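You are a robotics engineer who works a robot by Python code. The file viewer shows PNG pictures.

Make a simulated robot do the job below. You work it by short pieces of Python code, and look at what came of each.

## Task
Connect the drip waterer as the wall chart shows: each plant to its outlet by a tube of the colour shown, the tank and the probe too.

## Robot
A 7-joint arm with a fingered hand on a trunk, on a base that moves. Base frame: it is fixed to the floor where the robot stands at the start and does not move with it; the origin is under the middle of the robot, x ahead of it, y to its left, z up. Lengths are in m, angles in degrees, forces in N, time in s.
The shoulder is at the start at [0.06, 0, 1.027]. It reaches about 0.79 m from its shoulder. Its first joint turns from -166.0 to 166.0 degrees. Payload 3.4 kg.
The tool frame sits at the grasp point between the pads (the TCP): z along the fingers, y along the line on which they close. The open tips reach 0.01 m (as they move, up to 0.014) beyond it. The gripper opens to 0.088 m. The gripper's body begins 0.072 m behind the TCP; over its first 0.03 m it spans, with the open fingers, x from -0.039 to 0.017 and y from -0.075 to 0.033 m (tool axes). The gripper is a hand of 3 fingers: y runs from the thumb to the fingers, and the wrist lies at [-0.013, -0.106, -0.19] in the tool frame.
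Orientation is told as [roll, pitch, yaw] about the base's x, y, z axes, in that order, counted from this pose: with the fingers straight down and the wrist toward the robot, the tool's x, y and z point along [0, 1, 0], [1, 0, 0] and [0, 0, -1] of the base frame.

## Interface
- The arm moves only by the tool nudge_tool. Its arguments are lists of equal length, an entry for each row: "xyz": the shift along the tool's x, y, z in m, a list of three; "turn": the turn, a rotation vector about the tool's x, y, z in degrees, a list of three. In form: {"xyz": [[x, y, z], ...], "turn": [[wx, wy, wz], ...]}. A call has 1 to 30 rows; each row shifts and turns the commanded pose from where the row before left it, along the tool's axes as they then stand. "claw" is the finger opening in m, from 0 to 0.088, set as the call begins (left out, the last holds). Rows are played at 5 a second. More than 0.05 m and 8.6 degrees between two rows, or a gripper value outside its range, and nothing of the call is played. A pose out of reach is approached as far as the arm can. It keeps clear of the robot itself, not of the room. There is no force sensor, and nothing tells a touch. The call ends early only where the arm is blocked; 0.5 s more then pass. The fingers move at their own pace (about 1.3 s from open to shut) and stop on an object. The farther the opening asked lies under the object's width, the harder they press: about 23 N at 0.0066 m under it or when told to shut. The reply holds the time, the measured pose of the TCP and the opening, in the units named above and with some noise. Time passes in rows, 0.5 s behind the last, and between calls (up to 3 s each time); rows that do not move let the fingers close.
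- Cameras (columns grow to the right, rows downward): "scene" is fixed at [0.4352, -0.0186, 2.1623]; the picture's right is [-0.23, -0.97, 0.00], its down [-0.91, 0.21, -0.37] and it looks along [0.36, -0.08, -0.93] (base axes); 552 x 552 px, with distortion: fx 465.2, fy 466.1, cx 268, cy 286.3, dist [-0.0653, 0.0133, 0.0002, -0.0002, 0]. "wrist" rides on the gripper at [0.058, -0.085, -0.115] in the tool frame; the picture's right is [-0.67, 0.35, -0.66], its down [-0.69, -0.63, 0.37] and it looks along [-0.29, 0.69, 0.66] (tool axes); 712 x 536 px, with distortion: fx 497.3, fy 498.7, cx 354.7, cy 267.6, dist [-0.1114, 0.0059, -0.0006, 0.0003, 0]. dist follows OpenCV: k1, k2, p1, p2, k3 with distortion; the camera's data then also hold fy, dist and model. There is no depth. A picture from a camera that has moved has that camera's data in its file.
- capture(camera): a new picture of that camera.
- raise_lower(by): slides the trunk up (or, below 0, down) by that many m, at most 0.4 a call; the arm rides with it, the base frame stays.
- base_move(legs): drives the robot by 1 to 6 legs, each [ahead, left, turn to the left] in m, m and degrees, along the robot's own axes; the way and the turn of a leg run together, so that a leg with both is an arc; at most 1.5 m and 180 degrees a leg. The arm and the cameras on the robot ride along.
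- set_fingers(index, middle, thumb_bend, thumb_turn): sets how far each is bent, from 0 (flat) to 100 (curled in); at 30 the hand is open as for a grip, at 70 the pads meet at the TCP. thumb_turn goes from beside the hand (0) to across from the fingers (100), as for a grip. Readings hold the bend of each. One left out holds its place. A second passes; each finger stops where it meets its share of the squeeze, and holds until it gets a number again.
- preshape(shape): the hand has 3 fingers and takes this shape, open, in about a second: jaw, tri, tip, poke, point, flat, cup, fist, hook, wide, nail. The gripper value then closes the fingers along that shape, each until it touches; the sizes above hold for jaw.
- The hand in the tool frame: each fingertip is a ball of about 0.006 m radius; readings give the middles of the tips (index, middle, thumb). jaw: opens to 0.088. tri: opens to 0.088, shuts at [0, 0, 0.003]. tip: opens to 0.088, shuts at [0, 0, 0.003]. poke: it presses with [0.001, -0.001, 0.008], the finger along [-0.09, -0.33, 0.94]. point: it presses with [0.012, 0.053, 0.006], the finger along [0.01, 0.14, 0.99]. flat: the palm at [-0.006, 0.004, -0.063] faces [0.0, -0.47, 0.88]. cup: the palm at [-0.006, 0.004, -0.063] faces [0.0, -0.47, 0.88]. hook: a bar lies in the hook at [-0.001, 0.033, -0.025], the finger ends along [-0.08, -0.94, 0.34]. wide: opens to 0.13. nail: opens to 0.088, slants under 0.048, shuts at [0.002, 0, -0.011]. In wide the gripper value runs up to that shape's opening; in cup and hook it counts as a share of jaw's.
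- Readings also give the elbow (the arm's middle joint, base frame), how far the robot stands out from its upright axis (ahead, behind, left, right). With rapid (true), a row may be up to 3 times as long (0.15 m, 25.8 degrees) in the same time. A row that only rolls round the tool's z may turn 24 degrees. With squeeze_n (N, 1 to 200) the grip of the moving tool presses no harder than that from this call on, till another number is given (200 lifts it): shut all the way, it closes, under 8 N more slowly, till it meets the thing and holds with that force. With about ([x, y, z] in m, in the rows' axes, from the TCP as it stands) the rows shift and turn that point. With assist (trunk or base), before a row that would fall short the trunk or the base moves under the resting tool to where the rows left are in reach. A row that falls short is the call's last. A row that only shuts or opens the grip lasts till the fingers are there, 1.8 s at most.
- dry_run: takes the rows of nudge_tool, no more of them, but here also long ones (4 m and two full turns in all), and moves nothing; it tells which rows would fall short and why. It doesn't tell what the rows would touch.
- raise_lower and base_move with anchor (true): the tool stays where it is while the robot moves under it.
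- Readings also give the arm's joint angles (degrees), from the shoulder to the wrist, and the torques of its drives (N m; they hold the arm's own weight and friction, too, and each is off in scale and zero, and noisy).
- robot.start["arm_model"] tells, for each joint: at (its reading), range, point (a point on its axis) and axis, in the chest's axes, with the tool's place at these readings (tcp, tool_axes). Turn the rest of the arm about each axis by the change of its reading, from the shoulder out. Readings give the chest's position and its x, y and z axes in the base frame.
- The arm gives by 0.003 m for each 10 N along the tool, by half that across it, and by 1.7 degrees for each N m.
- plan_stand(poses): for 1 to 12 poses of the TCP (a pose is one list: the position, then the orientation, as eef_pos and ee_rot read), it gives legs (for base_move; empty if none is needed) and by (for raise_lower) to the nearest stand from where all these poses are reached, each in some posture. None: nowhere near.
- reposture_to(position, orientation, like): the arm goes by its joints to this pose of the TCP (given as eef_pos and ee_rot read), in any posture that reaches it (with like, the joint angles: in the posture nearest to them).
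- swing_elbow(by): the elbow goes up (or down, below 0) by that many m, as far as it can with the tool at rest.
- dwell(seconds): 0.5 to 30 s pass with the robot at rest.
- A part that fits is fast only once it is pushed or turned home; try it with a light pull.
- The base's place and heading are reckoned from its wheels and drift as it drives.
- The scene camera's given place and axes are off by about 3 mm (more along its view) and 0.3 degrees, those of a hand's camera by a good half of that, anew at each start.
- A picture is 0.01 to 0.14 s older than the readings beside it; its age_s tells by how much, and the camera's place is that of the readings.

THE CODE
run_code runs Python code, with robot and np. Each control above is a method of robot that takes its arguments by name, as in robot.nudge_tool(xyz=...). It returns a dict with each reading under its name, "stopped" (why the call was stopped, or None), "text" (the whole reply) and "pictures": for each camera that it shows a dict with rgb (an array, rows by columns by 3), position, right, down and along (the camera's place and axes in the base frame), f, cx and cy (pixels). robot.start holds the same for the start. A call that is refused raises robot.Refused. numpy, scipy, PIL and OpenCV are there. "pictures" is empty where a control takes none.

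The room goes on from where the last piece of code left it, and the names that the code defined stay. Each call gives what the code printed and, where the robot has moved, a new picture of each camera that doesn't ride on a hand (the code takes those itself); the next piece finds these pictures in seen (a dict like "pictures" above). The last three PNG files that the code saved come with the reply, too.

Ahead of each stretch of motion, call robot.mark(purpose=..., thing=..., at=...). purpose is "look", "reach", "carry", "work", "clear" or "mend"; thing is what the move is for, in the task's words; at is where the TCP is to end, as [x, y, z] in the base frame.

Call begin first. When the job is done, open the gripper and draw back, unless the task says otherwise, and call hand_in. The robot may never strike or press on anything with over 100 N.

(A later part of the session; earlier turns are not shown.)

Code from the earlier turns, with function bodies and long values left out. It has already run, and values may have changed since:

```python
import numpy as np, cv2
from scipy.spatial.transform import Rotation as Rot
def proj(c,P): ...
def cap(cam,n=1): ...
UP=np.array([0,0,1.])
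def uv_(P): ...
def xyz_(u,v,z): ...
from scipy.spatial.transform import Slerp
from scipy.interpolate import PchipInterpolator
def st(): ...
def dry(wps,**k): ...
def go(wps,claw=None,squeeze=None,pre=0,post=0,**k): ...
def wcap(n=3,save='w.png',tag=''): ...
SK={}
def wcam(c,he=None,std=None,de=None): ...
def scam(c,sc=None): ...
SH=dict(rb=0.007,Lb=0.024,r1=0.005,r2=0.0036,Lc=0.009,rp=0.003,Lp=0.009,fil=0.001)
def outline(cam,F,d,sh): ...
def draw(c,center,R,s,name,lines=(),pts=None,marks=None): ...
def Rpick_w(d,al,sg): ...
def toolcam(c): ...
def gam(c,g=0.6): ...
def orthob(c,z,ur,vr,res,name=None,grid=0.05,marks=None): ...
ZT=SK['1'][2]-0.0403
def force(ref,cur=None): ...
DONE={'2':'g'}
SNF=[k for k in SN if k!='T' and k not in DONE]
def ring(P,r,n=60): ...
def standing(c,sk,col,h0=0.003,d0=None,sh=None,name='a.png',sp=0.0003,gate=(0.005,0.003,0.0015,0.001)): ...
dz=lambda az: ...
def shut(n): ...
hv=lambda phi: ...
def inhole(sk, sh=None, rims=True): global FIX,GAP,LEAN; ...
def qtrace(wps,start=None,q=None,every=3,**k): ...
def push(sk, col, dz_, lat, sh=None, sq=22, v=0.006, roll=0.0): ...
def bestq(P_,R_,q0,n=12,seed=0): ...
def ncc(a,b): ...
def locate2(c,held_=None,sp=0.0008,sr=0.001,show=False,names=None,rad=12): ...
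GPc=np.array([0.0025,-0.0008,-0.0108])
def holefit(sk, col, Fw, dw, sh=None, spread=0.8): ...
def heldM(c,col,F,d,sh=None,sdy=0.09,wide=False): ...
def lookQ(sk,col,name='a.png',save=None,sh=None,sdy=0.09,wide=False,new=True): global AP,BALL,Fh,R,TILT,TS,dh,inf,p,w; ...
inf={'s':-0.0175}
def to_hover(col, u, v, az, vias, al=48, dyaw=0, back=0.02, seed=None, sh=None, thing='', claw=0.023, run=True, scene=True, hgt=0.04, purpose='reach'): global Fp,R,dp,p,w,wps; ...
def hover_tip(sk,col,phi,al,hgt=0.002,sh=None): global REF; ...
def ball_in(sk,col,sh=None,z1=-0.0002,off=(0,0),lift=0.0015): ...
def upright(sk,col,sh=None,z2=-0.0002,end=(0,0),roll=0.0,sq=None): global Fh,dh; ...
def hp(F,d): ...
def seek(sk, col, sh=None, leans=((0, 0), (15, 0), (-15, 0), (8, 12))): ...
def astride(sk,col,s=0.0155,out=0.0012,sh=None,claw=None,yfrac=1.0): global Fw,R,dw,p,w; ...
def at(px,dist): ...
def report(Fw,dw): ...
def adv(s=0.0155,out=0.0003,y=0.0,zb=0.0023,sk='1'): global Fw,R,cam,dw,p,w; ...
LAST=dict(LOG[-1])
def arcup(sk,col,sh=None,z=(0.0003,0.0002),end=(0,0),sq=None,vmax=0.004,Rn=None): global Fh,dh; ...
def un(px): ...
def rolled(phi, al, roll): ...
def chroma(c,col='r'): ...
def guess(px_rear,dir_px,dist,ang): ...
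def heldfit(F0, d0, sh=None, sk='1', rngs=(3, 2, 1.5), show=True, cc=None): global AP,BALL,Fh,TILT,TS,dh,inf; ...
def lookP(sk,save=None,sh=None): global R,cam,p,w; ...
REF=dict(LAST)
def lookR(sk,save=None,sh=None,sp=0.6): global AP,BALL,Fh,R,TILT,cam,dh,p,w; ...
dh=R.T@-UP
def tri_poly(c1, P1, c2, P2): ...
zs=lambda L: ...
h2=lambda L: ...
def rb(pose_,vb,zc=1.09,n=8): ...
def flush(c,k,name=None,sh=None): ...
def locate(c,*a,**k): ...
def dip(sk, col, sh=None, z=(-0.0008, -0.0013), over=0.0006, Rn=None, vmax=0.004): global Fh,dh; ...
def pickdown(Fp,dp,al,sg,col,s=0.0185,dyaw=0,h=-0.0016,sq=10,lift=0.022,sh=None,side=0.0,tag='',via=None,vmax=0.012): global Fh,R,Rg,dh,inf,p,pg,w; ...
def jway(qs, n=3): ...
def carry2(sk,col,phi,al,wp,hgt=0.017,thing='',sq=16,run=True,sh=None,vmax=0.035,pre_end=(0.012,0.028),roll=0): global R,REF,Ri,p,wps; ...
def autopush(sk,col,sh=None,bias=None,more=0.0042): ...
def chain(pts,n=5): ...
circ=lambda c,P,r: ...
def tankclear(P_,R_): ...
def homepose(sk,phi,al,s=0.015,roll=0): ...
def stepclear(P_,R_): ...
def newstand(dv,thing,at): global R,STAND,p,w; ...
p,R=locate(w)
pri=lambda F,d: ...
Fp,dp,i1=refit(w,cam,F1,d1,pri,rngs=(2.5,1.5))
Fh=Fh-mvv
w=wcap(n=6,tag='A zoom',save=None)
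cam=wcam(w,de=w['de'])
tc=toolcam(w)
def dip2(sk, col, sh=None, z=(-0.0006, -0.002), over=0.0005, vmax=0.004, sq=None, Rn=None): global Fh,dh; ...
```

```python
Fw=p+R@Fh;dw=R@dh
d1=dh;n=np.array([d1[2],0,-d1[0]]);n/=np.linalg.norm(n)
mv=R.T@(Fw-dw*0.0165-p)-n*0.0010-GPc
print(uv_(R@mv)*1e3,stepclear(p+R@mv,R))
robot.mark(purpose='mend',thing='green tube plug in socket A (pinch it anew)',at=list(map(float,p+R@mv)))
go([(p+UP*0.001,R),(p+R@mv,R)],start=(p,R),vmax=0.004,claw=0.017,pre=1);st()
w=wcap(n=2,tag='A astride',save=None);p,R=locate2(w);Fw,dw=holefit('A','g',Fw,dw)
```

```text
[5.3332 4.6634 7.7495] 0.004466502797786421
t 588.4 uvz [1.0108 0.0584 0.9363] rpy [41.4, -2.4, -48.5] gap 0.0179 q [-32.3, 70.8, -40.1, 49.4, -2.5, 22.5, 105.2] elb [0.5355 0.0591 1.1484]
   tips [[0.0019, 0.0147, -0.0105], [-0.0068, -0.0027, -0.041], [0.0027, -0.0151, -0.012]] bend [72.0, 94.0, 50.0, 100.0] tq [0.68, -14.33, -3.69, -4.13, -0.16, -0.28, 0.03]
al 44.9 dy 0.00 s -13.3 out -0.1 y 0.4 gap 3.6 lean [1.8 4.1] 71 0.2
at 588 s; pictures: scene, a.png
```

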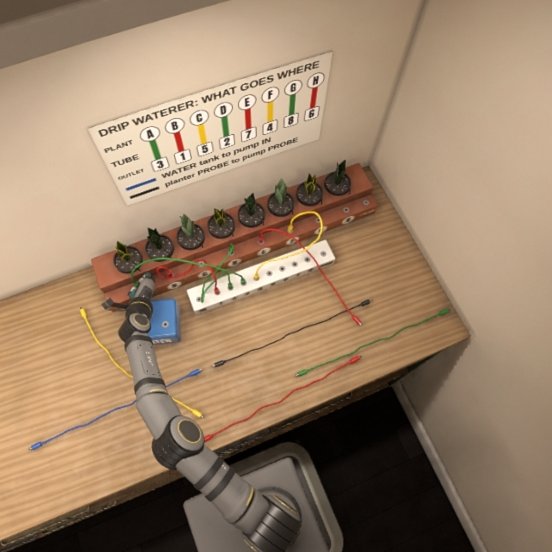

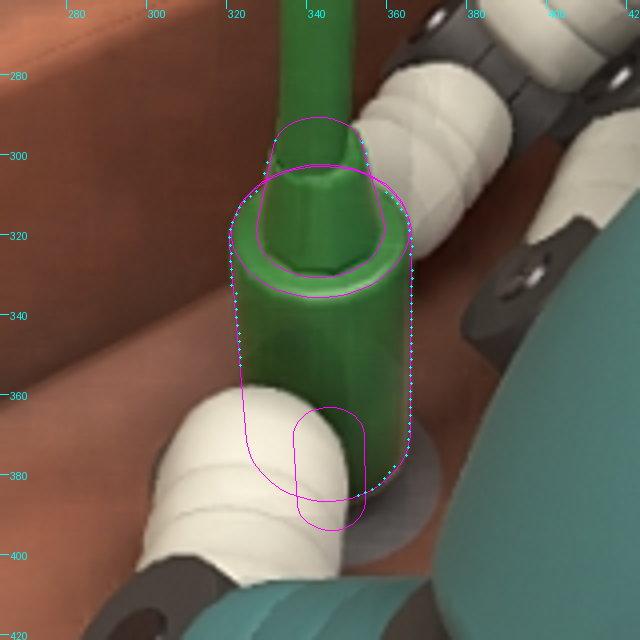

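```python
d1=R.T@dw;n=np.array([d1[2],0,-d1[0]]);n/=np.linalg.norm(n);mv=R.T@(Fw-dw*0.0165-p)-n*0.0009-GPc
robot.mark(purpose='work',thing='green tube plug into socket A',at=list(map(float,SK['A']+UP*0.014)))
go([(p+R@mv,R)],start=(p,R),vmax=0.004);REF=dict(LAST);shut(20)
Fh=R.T@(Fw-p)-mv;dh=d1
lookQ('A','g',wide=True);inhole('A')
if -0.001<inf['e']<0.0032: push('A','g',GAP+0.0042,FIX*0.7,sq=22);st()
```

```text
held al 46.1 dy -0.035 s -16.1 out -0.5 n 62 med 0.17 scores [62, 56, 55, 54, 53, 51, 41, 35, 11] x idx 3.0 thumb 1.7
   sd [0.6 0.5 0.4] tip-sock [-0.5 -0.5 -5.2] ball [-0.4 -0.5 -2.4] tilt [-2.  -1.6] axis at pinch [ 0.3  0.2 19.8] t 590.5
   in hole: gap 3.4 lean [2.2 1.3] fix [-0.8 -0.5] {'n': 67, 'med': 0.19, 'dl': np.float64(0.01)}
force [-1.6  1.2 -9.9]
held al 49.6 dy -0.056 s -15.0 out -1.3 n 57 med 0.34 scores [44, 44, 44, 43, 43, 38] x idx 3.1 thumb 3.7
   sd [0.6 0.5 0.4] tip-sock [-0.   0.6 -5.6] ball [-0.1  0.5 -2.8] tilt [0.8 1.3] axis at pinch [-0.4  0.1 18.4] t 591.6
   in hole: gap 3.1 lean [-0.8 -1.1] fix [0.3 0.4] {'n': 59, 'med': 0.33, 'dl': np.float64(-0.02)}
t 591.6 uvz [1.0091 0.0579 0.9385] rpy [41.7, -2.6, -48.3] gap 0.0077 q [-32.7, 70.6, -40.5, 50.3, -2.5, 21.7, 105.4] elb [0.536  0.0572 1.1495]
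   tips [[0.0031, 0.0092, -0.0097], [-0.0069, -0.002, -0.0486], [0.0037, -0.0113, -0.011]] bend [74.0, 100.0, 50.0, 100.0] tq [0.28, -8.07, -0.23, -0.51, 0.22, 0.92, -0.3]
at 592 s; pictures: scene, a.png
```

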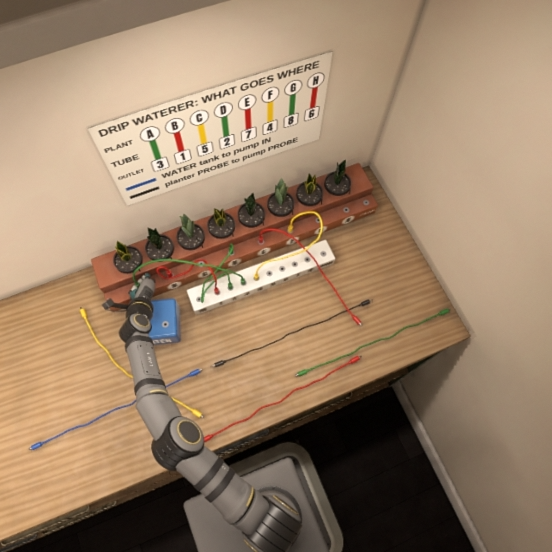

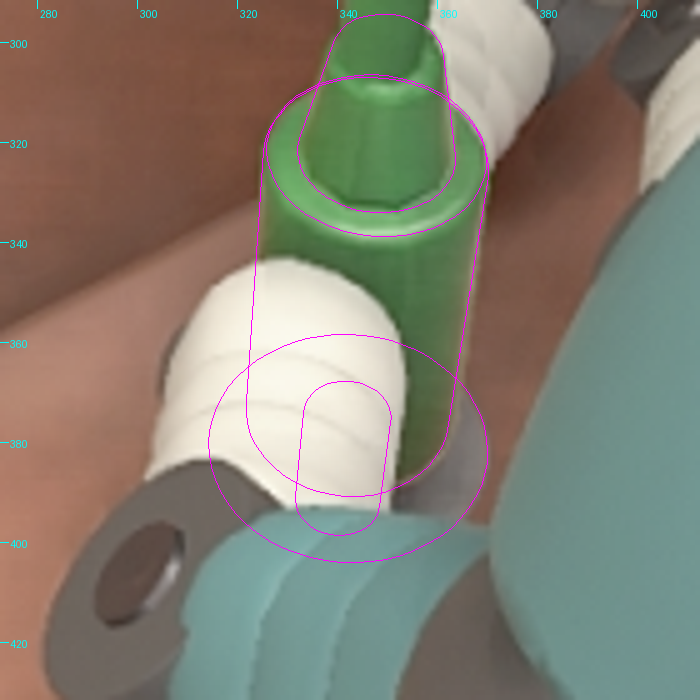

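```python
push('A','g',0.0045,-hv(32)*0.0003,sq=24);st()
```

```text
force [ -2.5   2.2 -10.2]
held al 51.3 dy -0.091 s -15.3 out -1.6 n 46 med 0.28 scores [45, 44, 44, 43, 43, 40] x idx 2.8 thumb 5.1
   sd [0.6 0.5 0.4] tip-sock [ 0.4  0.3 -9.7] ball [ 0.4  0.1 -6.9] tilt [1.  3.8] axis at pinch [-0.  -1.3 14.5] t 592.5
   in hole: gap -0.5 lean [-0.9 -4. ] fix [0.3 1.2] {'n': 54, 'med': 0.26, 'dl': np.float64(-0.03)}
t 592.5 uvz [1.0103 0.0583 0.9331] rpy [41.7, -2.6, -48.3] gap 0.0082 q [-32.7, 71.1, -40.7, 50.3, -2.5, 21.3, 105.7] elb [0.5353 0.0553 1.1444]
   tips [[0.0028, 0.0088, -0.0112], [-0.0069, -0.002, -0.0486], [0.0051, -0.0107, -0.0111]] bend [74.0, 100.0, 50.0, 100.0] tq [-1.03, -7.53, -0.04, -0.56, 0.25, 0.93, -0.24]
at 593 s; pictures: scene, a.png
```

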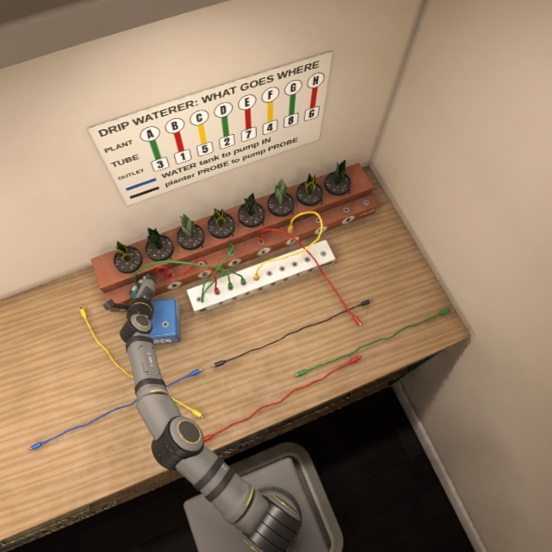

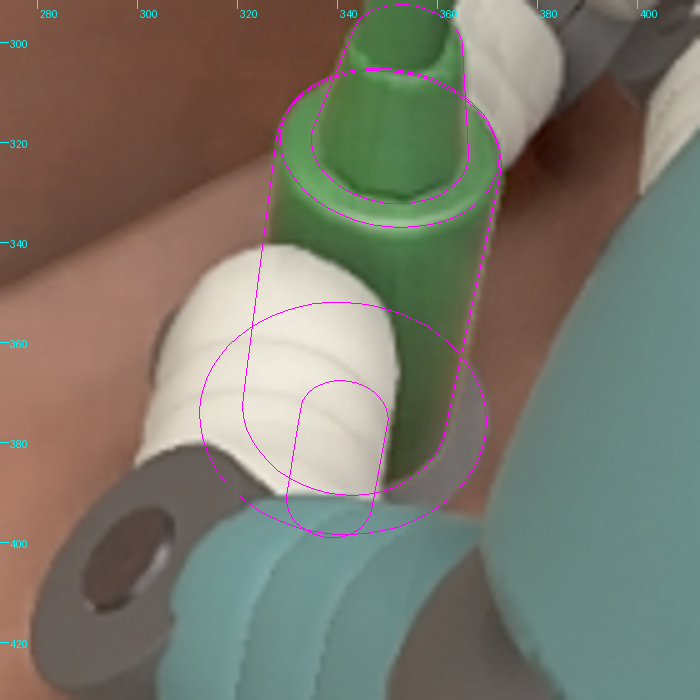

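```python
push('A','g',0.0015,FIX,sq=24);st()
h=hv(32)
for b,u_ in ((0,0.007),(0.016,0.012),(0.03,0.02),(0.045,0.035),(0.06,0.055)):
    print(b,u_,np.round(tankclear(p-h*b+UP*u_,R),4),np.round(tankclear(p-h*b+UP*(0.007+b*0.35),R),4))
```

```text
force [ -2.6   2.8 -11.2]
held al 50.6 dy -0.088 s -15.1 out -1.6 n 52 med 0.26 scores [47, 46, 46, 46, 45, 45] x idx 2.8 thumb 5.1
   sd [0.6 0.6 0.4] tip-sock [  0.3   0.2 -10. ] ball [ 0.3  0.  -7.2] tilt [0.5 3.3] axis at pinch [ 0.1 -1.2 14.1] t 593.1
   in hole: gap -0.9 lean [-0.3 -3.5] fix [0.1 1.1] {'n': 54, 'med': 0.27, 'dl': np.float64(-0.03)}
t 593.1 uvz [1.0105 0.0585 0.9328] rpy [41.7, -2.6, -48.3] gap 0.0082 q [-32.7, 71.3, -40.7, 50.1, -2.5, 21.4, 105.8] elb [0.5349 0.0573 1.1441]
   tips [[0.0028, 0.0088, -0.0112], [-0.0069, -0.002, -0.0486], [0.0051, -0.0107, -0.0111]] bend [74.0, 100.0, 50.0, 100.0] tq [-1.36, -6.91, 0.35, -0.55, 0.35, 0.98, -0.27]
0 0.007 [0.0095 0.009 ] [0.0095 0.009 ]
0.016 0.012 [0.0063 0.0045] [0.0068 0.0048]
0.03 0.02 [0.0064 0.001 ] [ 0.0047 -0.0006]
0.045 0.035 [0.0176 0.0063] [ 0.0054 -0.0027]
0.06 0.055 [0.0367 0.021 ] [ 0.0098 -0.0029]
at 593 s; pictures: scene, a.png
```

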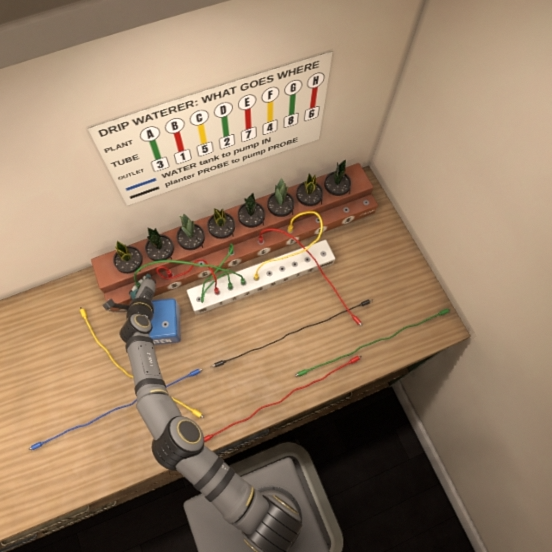

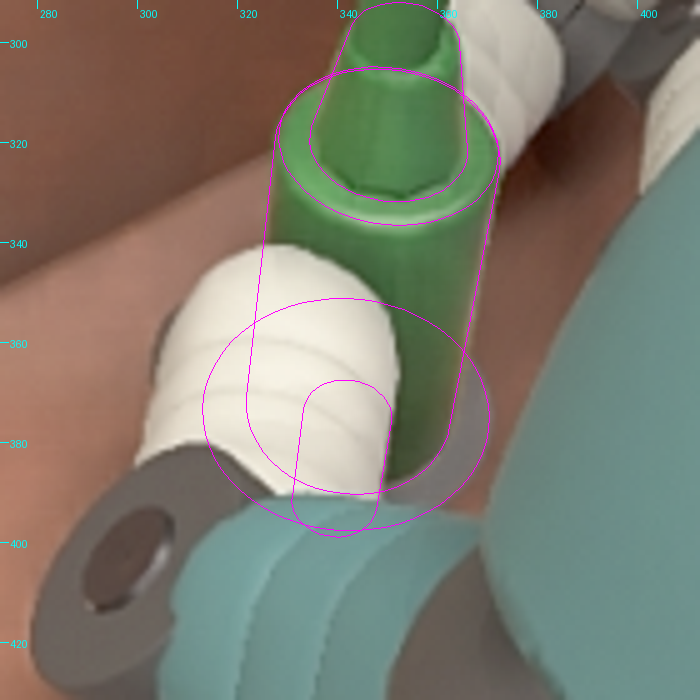

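```python
def finish2(sk,col,phi,path,sh=None,claw=0.023,what='',extra=0.002):
    global w,p,R
    fz=-force(REF)[2];dz_=max(fz,0)*0.00055+extra
    go([(p+UP*dz_,R)],start=(p,R),vmax=0.008);print('pull',force(REF));lookQ(sk,col,sh=sh,name=None);inhole(sk,sh)
    if GAP>0.0012: print('NOT HOME');return False
    h=hv(phi);wps=[(p-h*a[0]+UP*a[1]+np.cross(UP,h)*(a[2] if len(a)>2 else 0),R) for a in path]
    robot.mark(purpose='clear',thing=what,at=list(map(float,wps[-1][0])))
    go(wps,start=(p,R),claw=claw,pre=2,vmax=0.025);st();DONE[sk]=col
    if sk in SNF: SNF.remove(sk)
    w=wcap(n=2,tag=sk+' clear');p,R=locate2(w);standing(w,sk,col,h0=0.0,sh=sh);return True
if finish2('A','g',32,[(0.013,0.009),(0.03,0.028),(0.06,0.06)],what='green tube plug in socket A',claw=0.021):
    flush(w,'A','b.png')
```

```text
pull [-3.8  0.6 -0.5]
held al 51.5 dy -0.043 s -14.8 out -2.0 n 56 med 0.30 scores [47, 43, 42, 40, 12, 3] x idx 2.5 thumb 2.6
   sd [0.6 0.5 0.4] tip-sock [-0.2  0.6 -9.2] ball [-0.3  0.6 -6.4] tilt [2.4 1.6] axis at pinch [-1.2 -0.  14.6] t 594.0
   in hole: gap -0.7 lean [-2.5 -1.4] fix [0.7 0.4] {'n': 58, 'med': 0.29, 'dl': np.float64(-0.04)}
t 597.0 uvz [0.9568 0.0285 0.996 ] rpy [41.6, -2.4, -48.4] gap 0.0226 q [-41.0, 51.1, -43.1, 77.4, -5.0, 14.1, 100.2] elb [0.4876 0.0653 1.2286]
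   tips [[0.0021, 0.0176, -0.0109], [-0.0082, -0.003, -0.0402], [0.0023, -0.0171, -0.0117]] bend [71.0, 93.0, 50.0, 100.0] tq [0.88, -12.45, -3.7, -3.91, -0.14, -0.32, -0.08]
standing: gap -0.7 tilt [ 3.4 -0. ] rear [-1.3 -0.2 23.6] 87 0.15 [0.41 0.05 0.55 0.58 0.39]
A ring off [-0.2 -0.1] r 9.0 39 | gap -0.4 tilt [0.4 0.6] 73 0.17
at 597 s; pictures: scene, w.png, a.png, b.png
```

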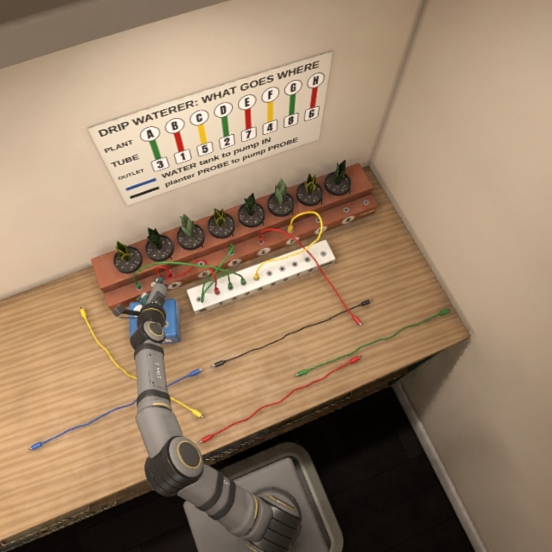

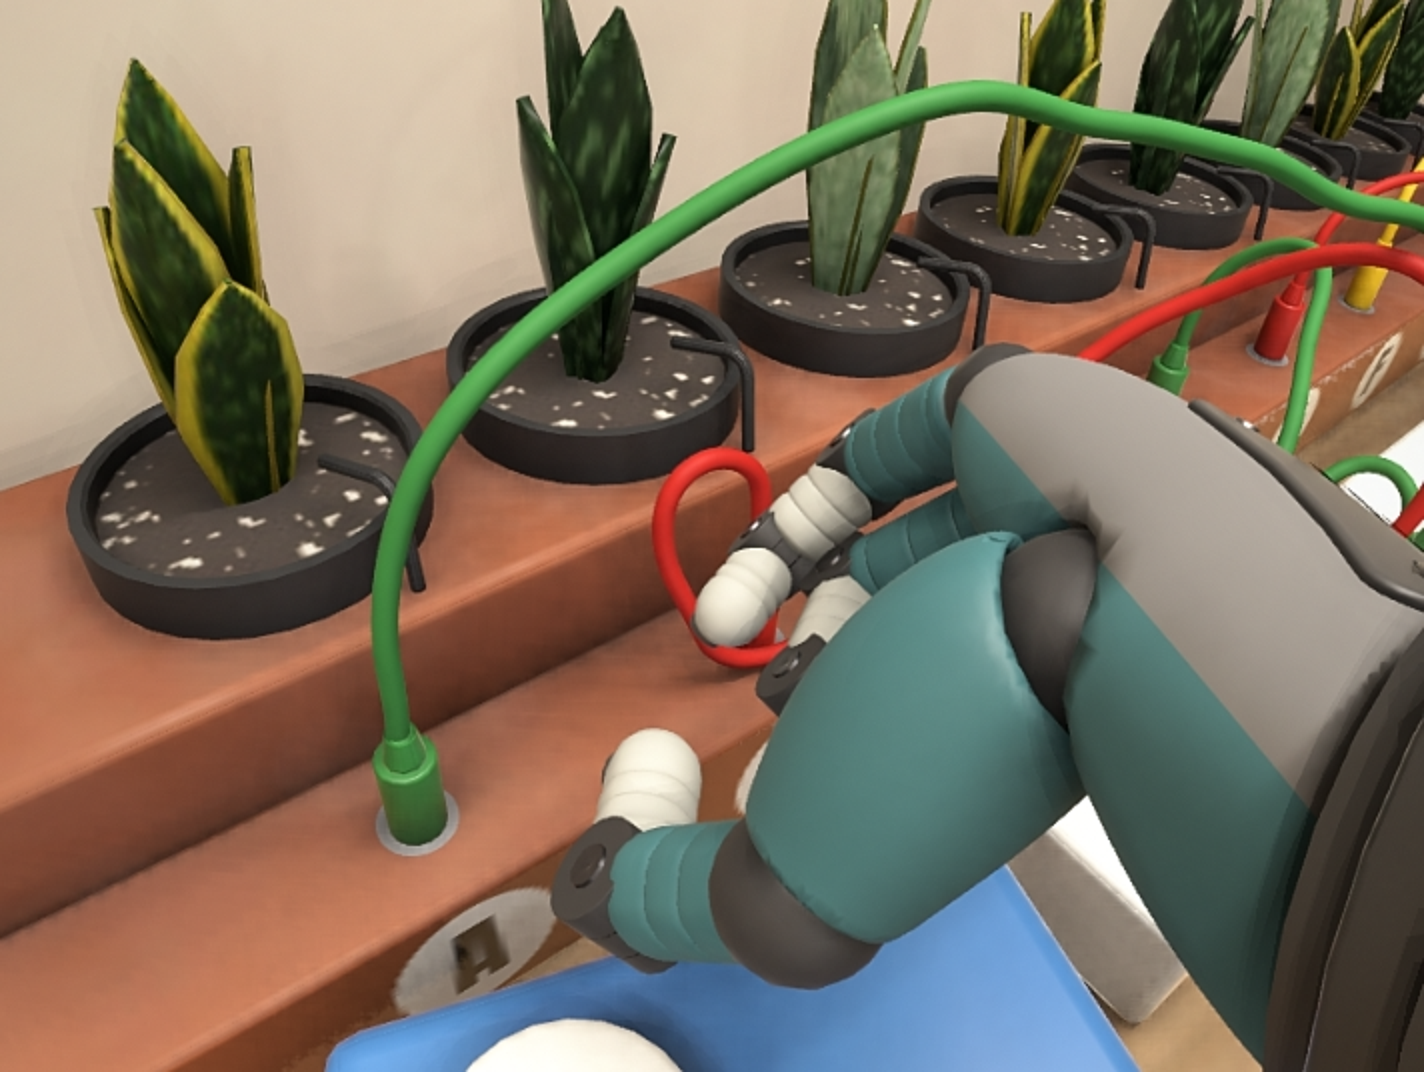

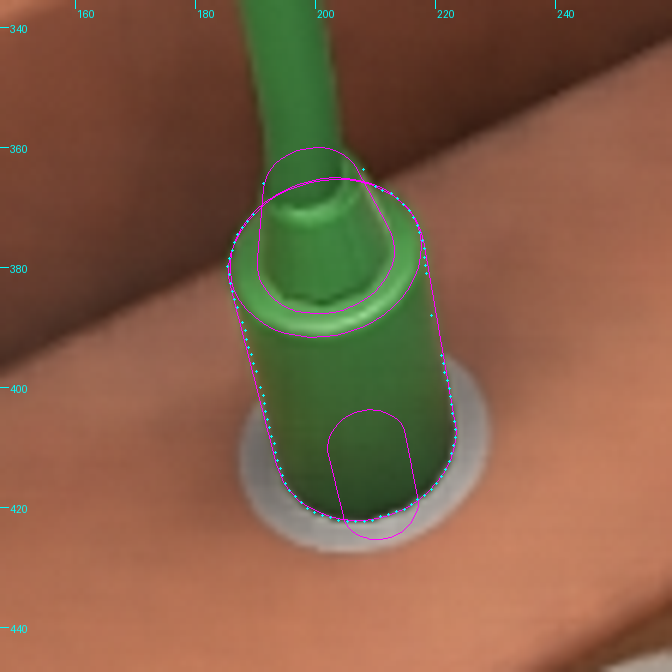

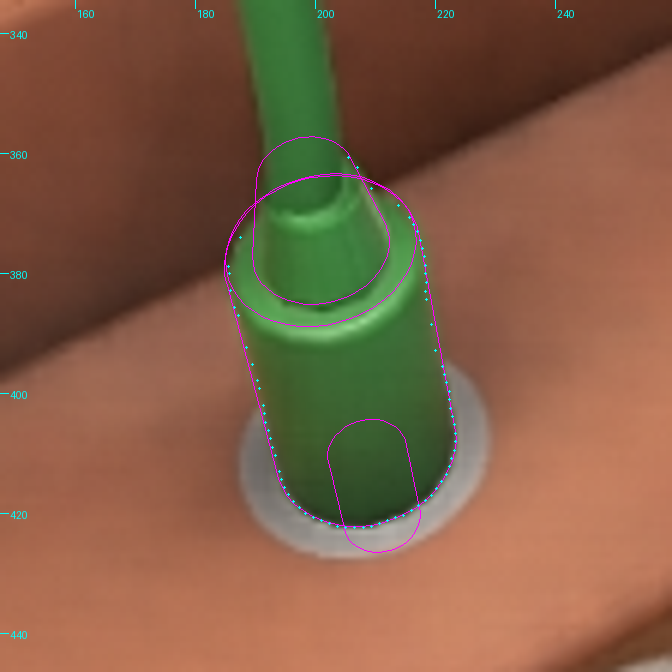

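```python
S=scam(cap('scene',4))
orthob(S,ZT+0.003,(0.50,1.10),(-0.78,0.5),0.0009,'o.png')
draw(S,np.array([225,265.]),110,5,'a.png',[])
```

```text
at 597 s; pictures: o.png, a.png
```

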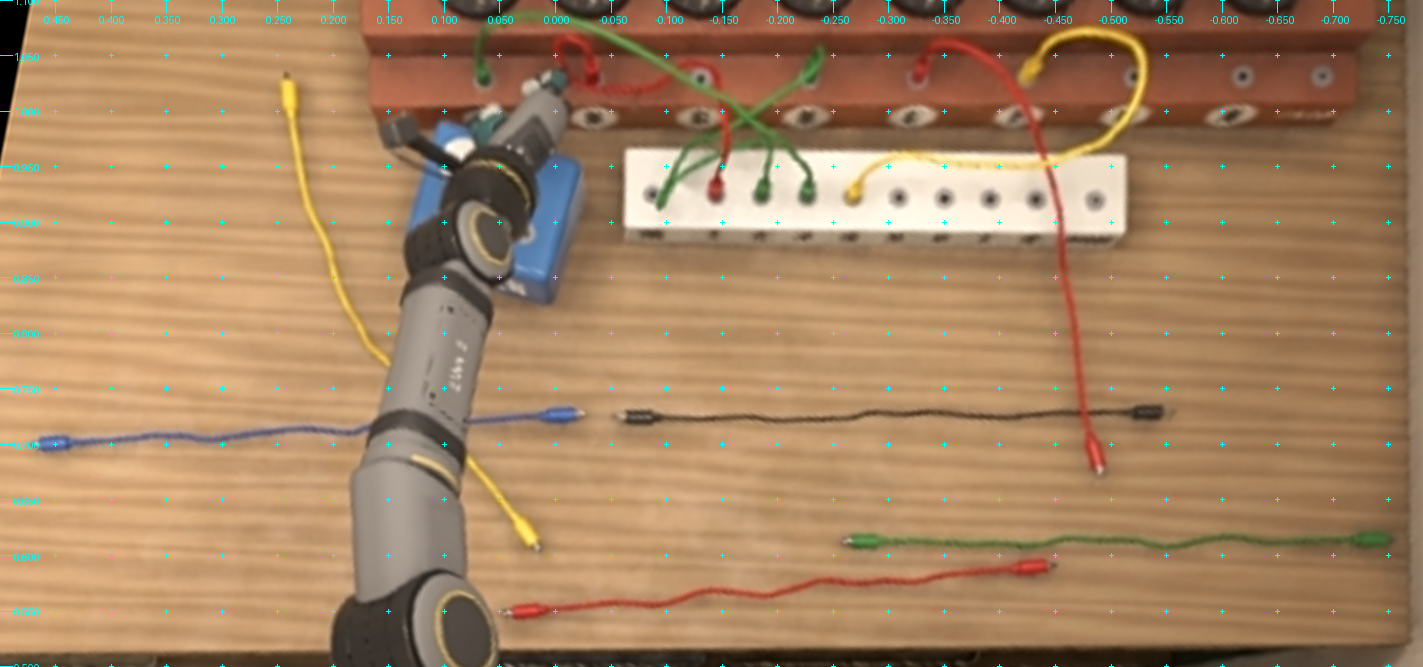

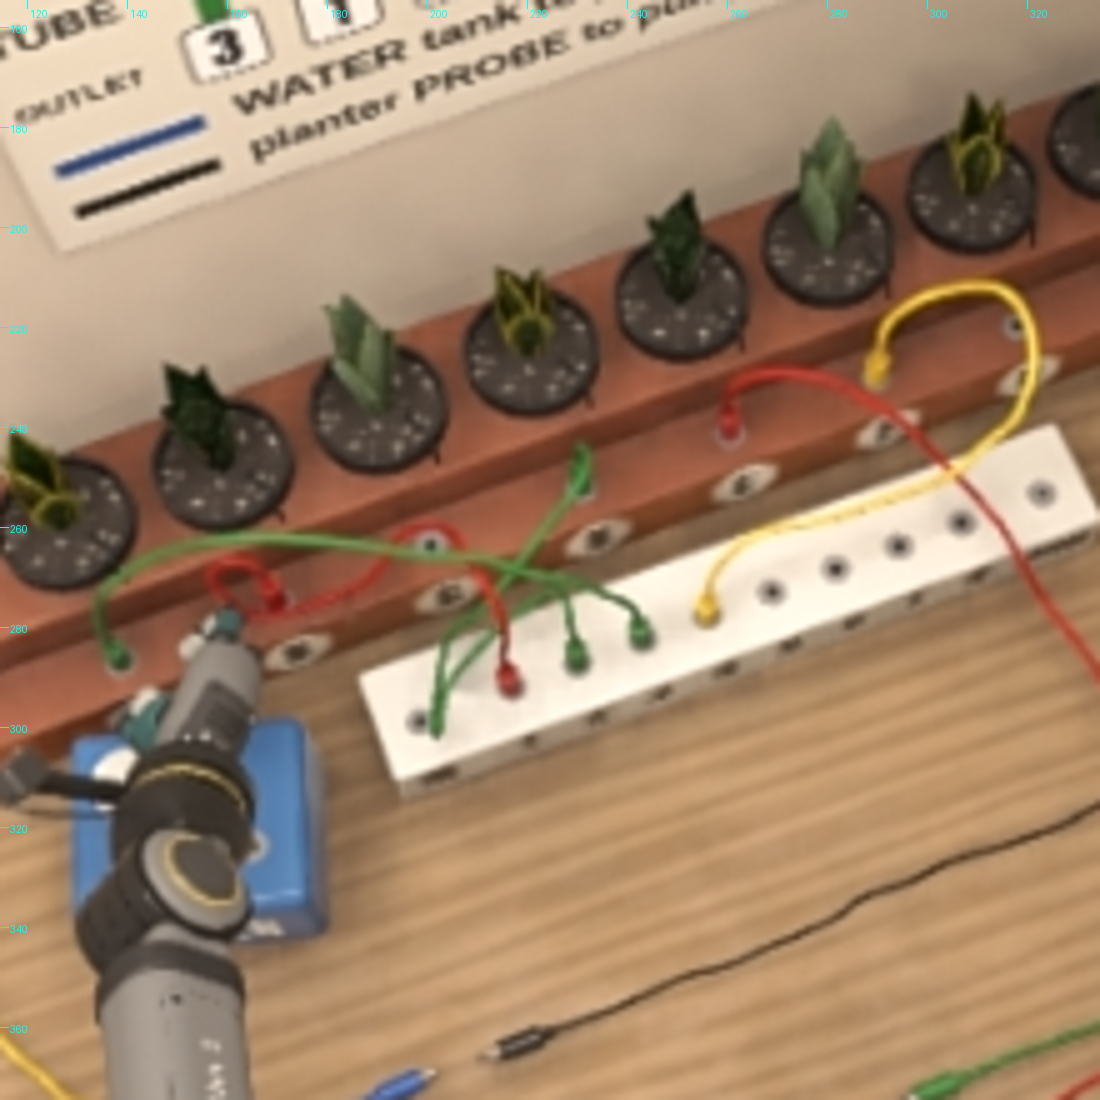

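```python
cam=wcam(w,de=w['de'])
Ps=np.array([(118,655),(100,610),(110,580),(160,552),(250,538),(350,545),(450,560),(540,575),(600,588),(630,607),(640,630)])/5+[115-.5,155-.5]
Pw=np.array([(400,740),(385,640),(400,520),(450,420),(540,320),(650,235),(760,170),(860,125),(940,95),(1000,97),(1080,120),(1170,135),(1260,160),(1340,200),(1420,210)])/2
X,D=tri_poly(S,Ps,cam,Pw);GA=X
for x,d in zip(X,D): print(uv_(x),round(d*1e3,1))
Ps=np.array([(290,612),(330,603),(365,585),(395,545),(430,525),(460,540),(485,580),(505,630),(510,680)])/5+[115-.5,155-.5]
Pw=np.array([(1090,355),(1150,318),(1220,287),(1290,265),(1360,255),(1420,265)])/2
X,D=tri_poly(S,Ps,cam,Pw)
for x,d in zip(X,D): print(uv_(x),round(d*1e3,1))
```

```text
[1.0059 0.0582 0.9579] 0.3
[1.0084 0.0561 0.9833] 0.3
[1.0128 0.0478 1.0049] 0.5
[1.0118 0.0367 1.0223] 0.1
[1.0066 0.0216 1.0392] 0.2
[0.9987 0.0061 1.0532] 0.2
[ 0.9914 -0.0088  1.0634] 0.3
[ 0.985  -0.0225  1.0704] 0.4
[ 0.9797 -0.0334  1.0752] 0.1
[ 0.976  -0.0435  1.0748] 0.1
[ 0.9703 -0.0586  1.0712] 0.3
[ 0.9625 -0.0754  1.0692] 0.1
[ 0.9539 -0.0949  1.0652] 0.1
[ 0.9444 -0.1161  1.0579] 0.3
[ 0.9339 -0.1324  1.0576] 0.0
[ 0.9864 -0.1205  0.9997] 0.8
[ 0.9796 -0.1308  1.0108] 0.1
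[ 0.9681 -0.1362  1.0233] 0.1
[ 0.9563 -0.1402  1.0334] 0.1
[ 0.9439 -0.1431  1.041 ] 0.2
[ 0.9319 -0.1443  1.0439] 0.1
at 597 s; pictures: none, as the robot has not moved
```

```python
to_hover('y',0.622,0.027,-145,[(0.885,0.005,1.04,0.12),(0.73,0.04,1.02,0.65)],al=48,thing='yellow tube, near plug',run=False)
```

```text
plug [0.6243 0.0281 0.8862] az -142
114 32 [-66  52 -40  91 -15  82  69]
117 33 [-72  57 -51  91  -6  81  62]
117 33 [-73  58 -52  91  -5  81  61]
125 27 [-49  45 -17  91 -30  87  80]
14 rows: every row is in reach
fingertips at the last pose, as now bent (base frame): [[0.639, 0.139, 0.926], [0.635, 0.164, 0.952], [0.615, 0.162, 0.926]]
0 [0.947 0.025 1.004] [-42  48 -43  80  -6  16  98] 0.0 cam [0.875 0.086 1.126]
3 [0.861 0.007 1.04 ] [-52  31 -48  92 -14  32  90] 0.0 cam [0.816 0.086 1.164]
6 [0.784 0.029 1.032] [-59  30 -46  90 -19  56  82] 0.0 cam [0.778 0.135 1.144]
9 [0.711 0.04  1.011] [-62  35 -43  89 -21  75  74] 0.0 cam [0.736 0.169 1.092]
12 [0.645 0.038 0.932] [-63  47 -37  91 -19  82  72] 0.0 cam [0.689 0.181 0.972]
13 [0.637 0.038 0.919] [-62  50 -35  91 -18  83  71] 0.0 cam [0.681 0.182 0.953]
at 597 s; pictures: scene
```

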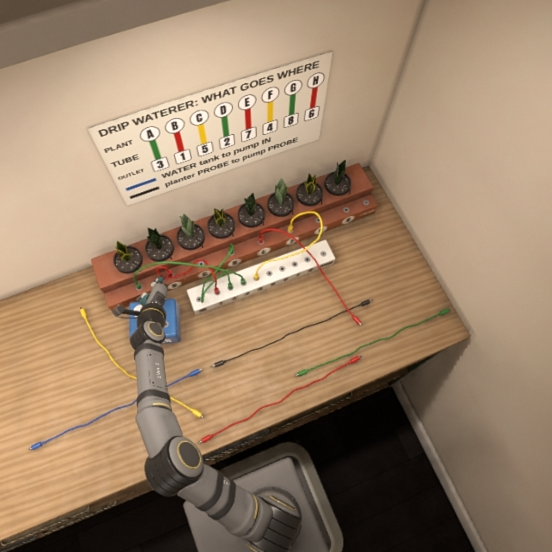

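```python
to_hover('y',0.622,0.027,-145,[(0.885,0.005,1.04,0.12),(0.73,0.04,1.02,0.65)],al=48,thing='yellow tube, near plug')
```

```text
plug [0.6243 0.0281 0.8862] az -142
114 32 [-66  52 -40  91 -15  82  69]
117 33 [-72  57 -51  91  -6  81  62]
117 33 [-73  58 -52  91  -5  81  61]
125 27 [-49  45 -17  91 -30  87  80]
14 rows: every row is in reach
fingertips at the last pose, as now bent (base frame): [[0.639, 0.139, 0.926], [0.635, 0.164, 0.952], [0.615, 0.162, 0.926]]
t 600.3 uvz [0.635  0.0364 0.9209] rpy [-48.2, -0.1, -42.4] gap 0.0231 q [-60.7, 49.4, -33.5, 90.7, -19.5, 83.7, 72.2] elb [0.4293 0.1227 1.2344]
   tips [[0.0021, 0.0176, -0.0109], [-0.0082, -0.003, -0.0402], [0.0014, -0.0186, -0.0116]] bend [71.0, 93.0, 50.0, 100.0] tq [1.79, -10.42, -2.91, -3.24, -0.38, 0.53, -0.05]
seen [0.6202 0.0252 0.8859] az -140.6 el -1.2 moved [-4.  -3.  -0.6] h 6.1 85 0.16
at 600 s; pictures: scene, w.png, a.png
```

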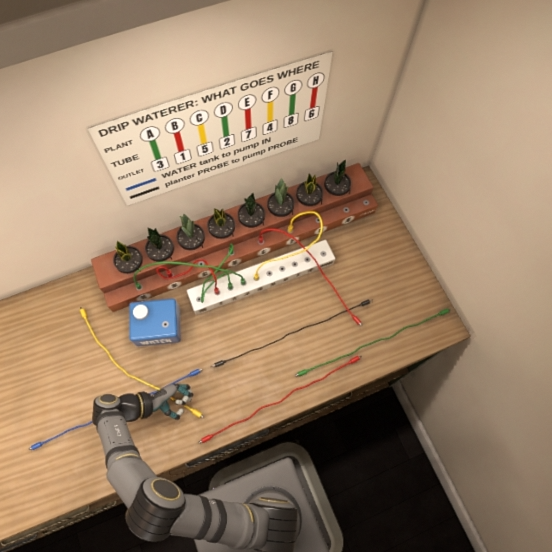

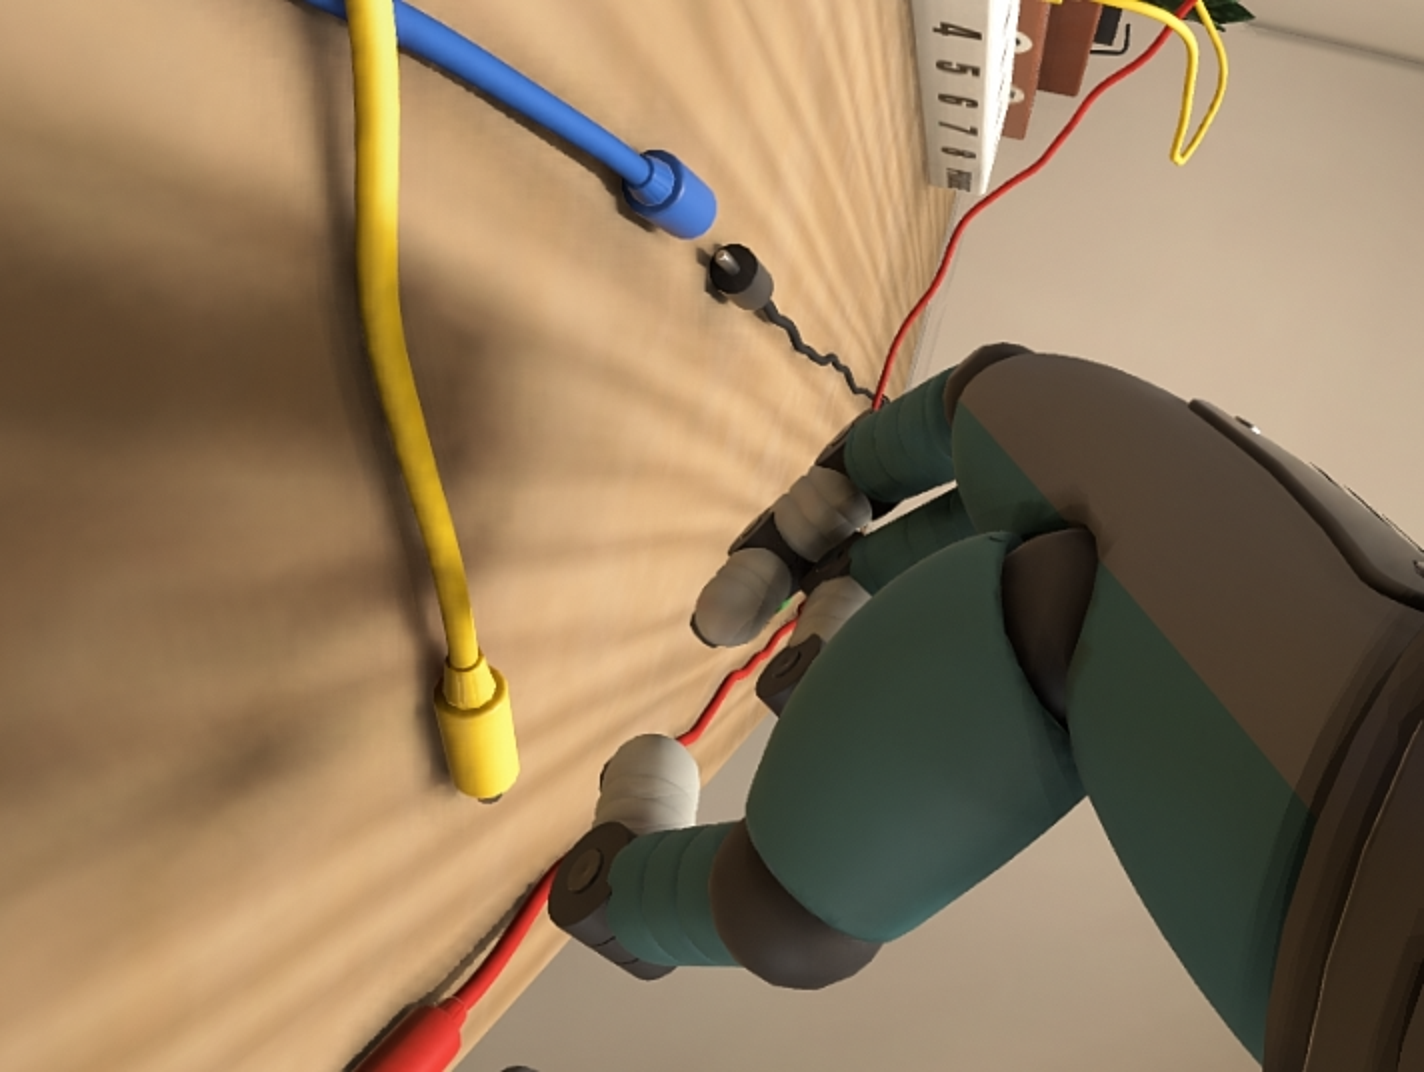

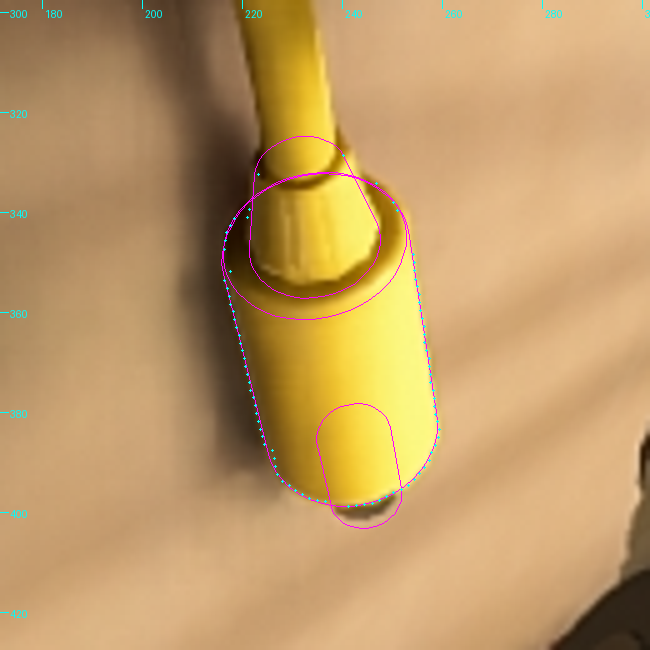

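```python
pickdown(Fp,dp,48,-1,'y',s=0.018,h=-0.002,tag='Y1 near')
```

```text
down force [ 0.8 -0.7 -9.6] closed [ -3.3   3.1 -13.5] gap 0.0161
t 604.8 uvz [0.6141 0.0209 0.899 ] rpy [-48.1, -0.1, -41.1] gap 0.0066 q [-62.9, 47.9, -33.2, 99.1, -20.2, 77.5, 75.4] elb [0.4223 0.1161 1.2411]
   tips [[0.0028, 0.0071, -0.0092], [-0.0068, -0.003, -0.0455], [0.002, -0.0143, -0.0112]] bend [75.0, 97.0, 50.0, 100.0] tq [1.35, -9.91, -2.92, -2.63, -0.4, 0.53, -0.02]
held al 45.0 dy -0.025 s -18.3 out 1.3 n 55 med 0.14 scores [49, 42, 39, 30, 29, 9] x idx 2.8 thumb 2.0
at 605 s; pictures: scene, a.png
```

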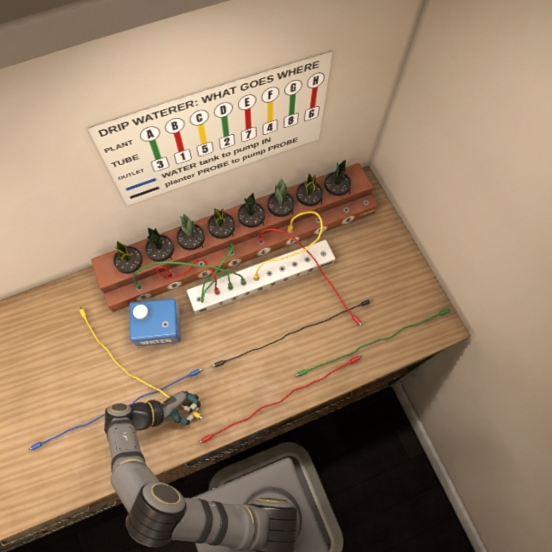

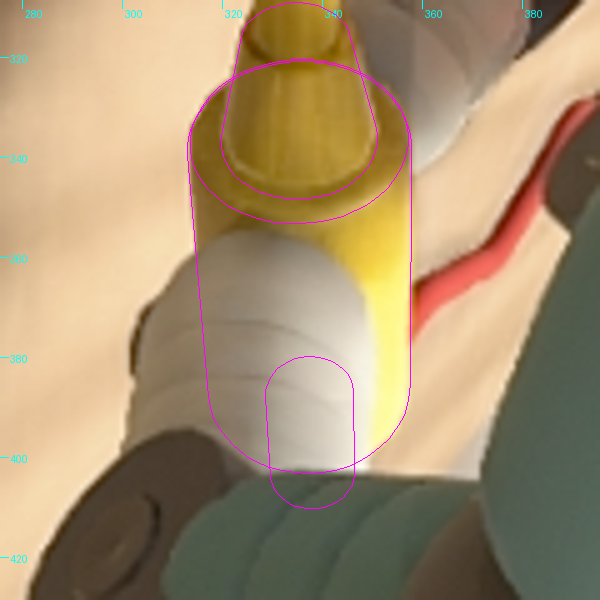

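```python
def dragsim(pts,path,n=8):
    pts=np.array(pts,float);t=np.r_[0,np.cumsum(np.linalg.norm(np.diff(pts,axis=0),axis=1))];L=t[-1];X=PchipInterpolator(t,pts,axis=0)(np.linspace(0,L,n+1));l=np.linalg.norm(np.diff(X,axis=0),axis=1)
    path=np.array([pts[0]]+list(path),float);t=np.r_[0,np.cumsum(np.linalg.norm(np.diff(path,axis=0),axis=1))];tr=[]
    for q in PchipInterpolator(t,path,axis=0)(np.linspace(0,t[-1],300)):
        X[0]=q
        for i in range(n):
            d=X[i+1]-X[i];X[i+1]=X[i]+d/np.linalg.norm(d)*l[i]
        tr.append(X[-1].copy())
    d=X[-1]-X[-2];return X.round(3),np.degrees(np.arctan2(d[1],d[0])).round(),L
Y0=[(0.624,0.028),(0.685,0.075),(0.77,0.15),(0.85,0.20),(0.93,0.23),(1.015,0.24)]
for path in ([(0.585,-0.05),(0.58,-0.2),(0.60,-0.35),(0.63,-0.48)],[(0.585,-0.05),(0.58,-0.2),(0.585,-0.35),(0.60,-0.50)],[(0.6,-0.05),(0.61,-0.2),(0.63,-0.35),(0.65,-0.48)]):
    for n in (2,3,5,8):
        X,az,L=dragsim(Y0,path,n);print(n,X[-1],az,round(L,3))
Rg_=lambda az,al=48:Rpick_w(dz(az),al,-1)
wpY=[(xyz_(0.585,-0.05,0.92),Rg_(-135)),(xyz_(0.58,-0.2,0.925),Rg_(-128)),(xyz_(0.585,-0.35,0.925),Rg_(-125)),(xyz_(0.605,-0.50,0.925),Rg_(-125))]
r=dry(wpY,start=(p,R),vmax=0.035);qe=qtrace(wpY,start=(p,R),vmax=0.035)
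```

```text
2 [ 0.708 -0.043] 69.0 0.456
3 [ 0.681 -0.039] 68.0 0.456
5 [ 0.656 -0.035] 67.0 0.456
8 [ 0.638 -0.034] 67.0 0.456
2 [ 0.696 -0.064] 68.0 0.456
3 [ 0.671 -0.058] 68.0 0.456
5 [ 0.647 -0.053] 68.0 0.456
8 [ 0.631 -0.051] 69.0 0.456
2 [ 0.727 -0.041] 70.0 0.456
3 [ 0.7   -0.036] 70.0 0.456
5 [ 0.673 -0.032] 70.0 0.456
8 [ 0.655 -0.03 ] 70.0 0.456
17 rows: every row is in reach
fingertips at the last pose, as now bent (base frame): [[0.688, -0.388, 0.928], [0.688, -0.366, 0.96], [0.669, -0.379, 0.929]]
0 [0.61  0.012 0.904] [-64  46 -34 103 -22  76  76] 0.0 cam [0.65  0.157 0.937]
3 [ 0.583 -0.078  0.922] [-68  32 -42 125 -35  62  77] 0.0 cam [0.608 0.071 0.956]
6 [ 0.58  -0.182  0.925] [-63  29 -55 137 -53  45  78] 0.0 cam [ 0.592 -0.032  0.959]
9 [ 0.582 -0.286  0.925] [-51  37 -65 138 -71  24  82] 0.1 cam [ 0.587 -0.136  0.959]
12 [ 0.588 -0.39   0.925] [ -29   45  -64  128 -109   11  109] 0.1 cam [ 0.59  -0.24   0.959]
15 [ 0.603 -0.486  0.925] [  -3   48  -53  110 -123    8  113] 0.0 cam [ 0.604 -0.336  0.959]
16 [ 0.605 -0.5    0.925] [   0   49  -52  107 -123    7  113] 0.0 cam [ 0.607 -0.349  0.959]
at 605 s; pictures: scene
```

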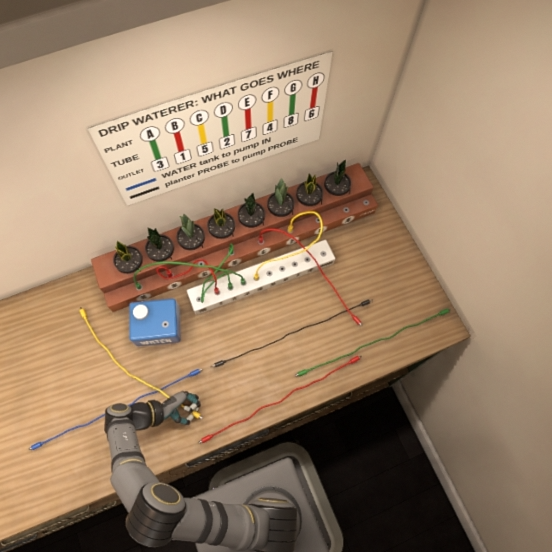

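```python
wpY=[(xyz_(0.582,-0.05,0.918),Rg_(-140)),(xyz_(0.575,-0.2,0.925),Rg_(-138)),(xyz_(0.58,-0.35,0.925),Rg_(-138)),(xyz_(0.595,-0.495,0.925),Rg_(-140))]
r=dry(wpY,start=(p,R),vmax=0.035);qe=qtrace(wpY,start=(p,R),vmax=0.035)
for phi in (25,35,42):
    pe,Ri=homepose('5',phi,46,s=0.035);print(phi);q1=bestq(pe,Ri,qe)
```

```text
17 rows: every row is in reach
fingertips at the last pose, as now bent (base frame): [[0.678, -0.388, 0.928], [0.684, -0.366, 0.959], [0.663, -0.374, 0.929]]
0 [0.609 0.012 0.903] [-64  46 -34 102 -21  76  76] 0.0 cam [0.651 0.157 0.937]
3 [ 0.58  -0.076  0.92 ] [-65  34 -42 122 -31  65  77] 0.0 cam [0.619 0.069 0.954]
6 [ 0.575 -0.179  0.925] [-59  31 -52 132 -43  51  75] 0.0 cam [ 0.611 -0.033  0.959]
9 [ 0.577 -0.282  0.925] [-45  37 -58 131 -53  34  71] 0.0 cam [ 0.612 -0.136  0.959]
12 [ 0.582 -0.386  0.925] [-25  45 -58 121 -57  22  65] 0.1 cam [ 0.619 -0.24   0.959]
15 [ 0.593 -0.481  0.925] [ -2  50 -50 104 -54  19  55] 0.1 cam [ 0.633 -0.336  0.959]
16 [ 0.595 -0.495  0.925] [  2  50 -48 100 -54  20  53] 0.0 cam [ 0.636 -0.35   0.959]
25
101 65 [ 25  47   0  81 -39  -4  95]
102 65 [ 26  47   1  81 -35  -4  91]
106 65 [ 28  47   4  81 -15  -3  68]
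110 65 [30 47  7 81  1 -3 51]
35
139 64 [ 49  53  31  78 -25   2  54]
139 64 [ 48  53  31  78 -22   2  51]
149 63 [ 51  55  35  78 -62   3  88]
152 30 [ 10  52 -27  78 -75 -26 141]
42
156 27 [  4  60 -43  74 -71 -40 145]
156 28 [  6  59 -39  74 -73 -39 144]
157 29 [  9  57 -34  74 -76 -36 143]
160 31 [ 17  53 -21  74 -84 -30 141]
at 605 s; pictures: scene
```

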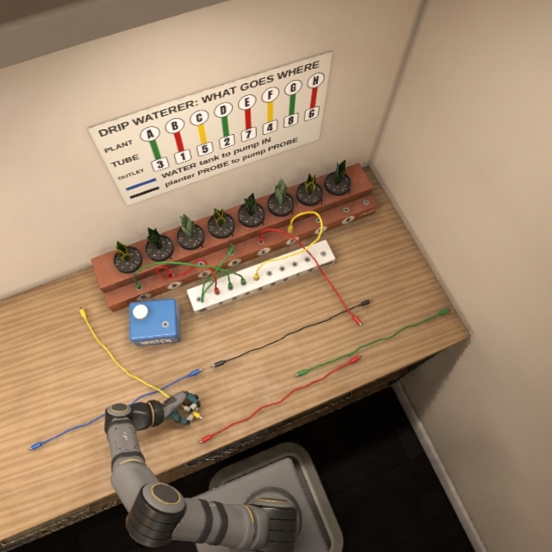

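```python
robot.mark(purpose='carry',thing='yellow tube, near plug to outlet 5',at=list(map(float,SK['5']+UP*0.018)))
go(wpY,start=(p,R),vmax=0.035,claw=0.0,squeeze=13);st()
w=wcap(n=2,tag='Y1 drag');p,R=locate(w);Fh,dh,inf=heldM(w,'y',Fh,dh,SH,0.09,True)
S=scam(cap('scene',3));orthob(S,ZT+0.003,(0.50,1.10),(-0.78,0.5),0.0009,'o.png')
```

```text
t 608.9 uvz [ 0.5908 -0.4982  0.9225] rpy [-47.8, 0.1, -40.2] gap 0.0047 q [1.7, 50.9, -49.0, 100.4, -52.0, 18.8, 51.4] elb [ 0.5224 -0.0939  1.2328]
   tips [[0.004, 0.0061, -0.0099], [-0.0073, -0.0016, -0.0503], [0.002, -0.0143, -0.0112]] bend [75.0, 100.0, 50.0, 100.0] tq [0.71, -9.63, -4.44, -2.93, -0.24, 0.2, 0.06]
held al 39.3 dy 0.048 s -18.6 out 2.5 n 59 med 0.14 scores [42, 40, 39, 36, 32, 28, 27, 16, 9] x idx 4.0 thumb 2.0
at 609 s; pictures: scene, w.png, o.png
```

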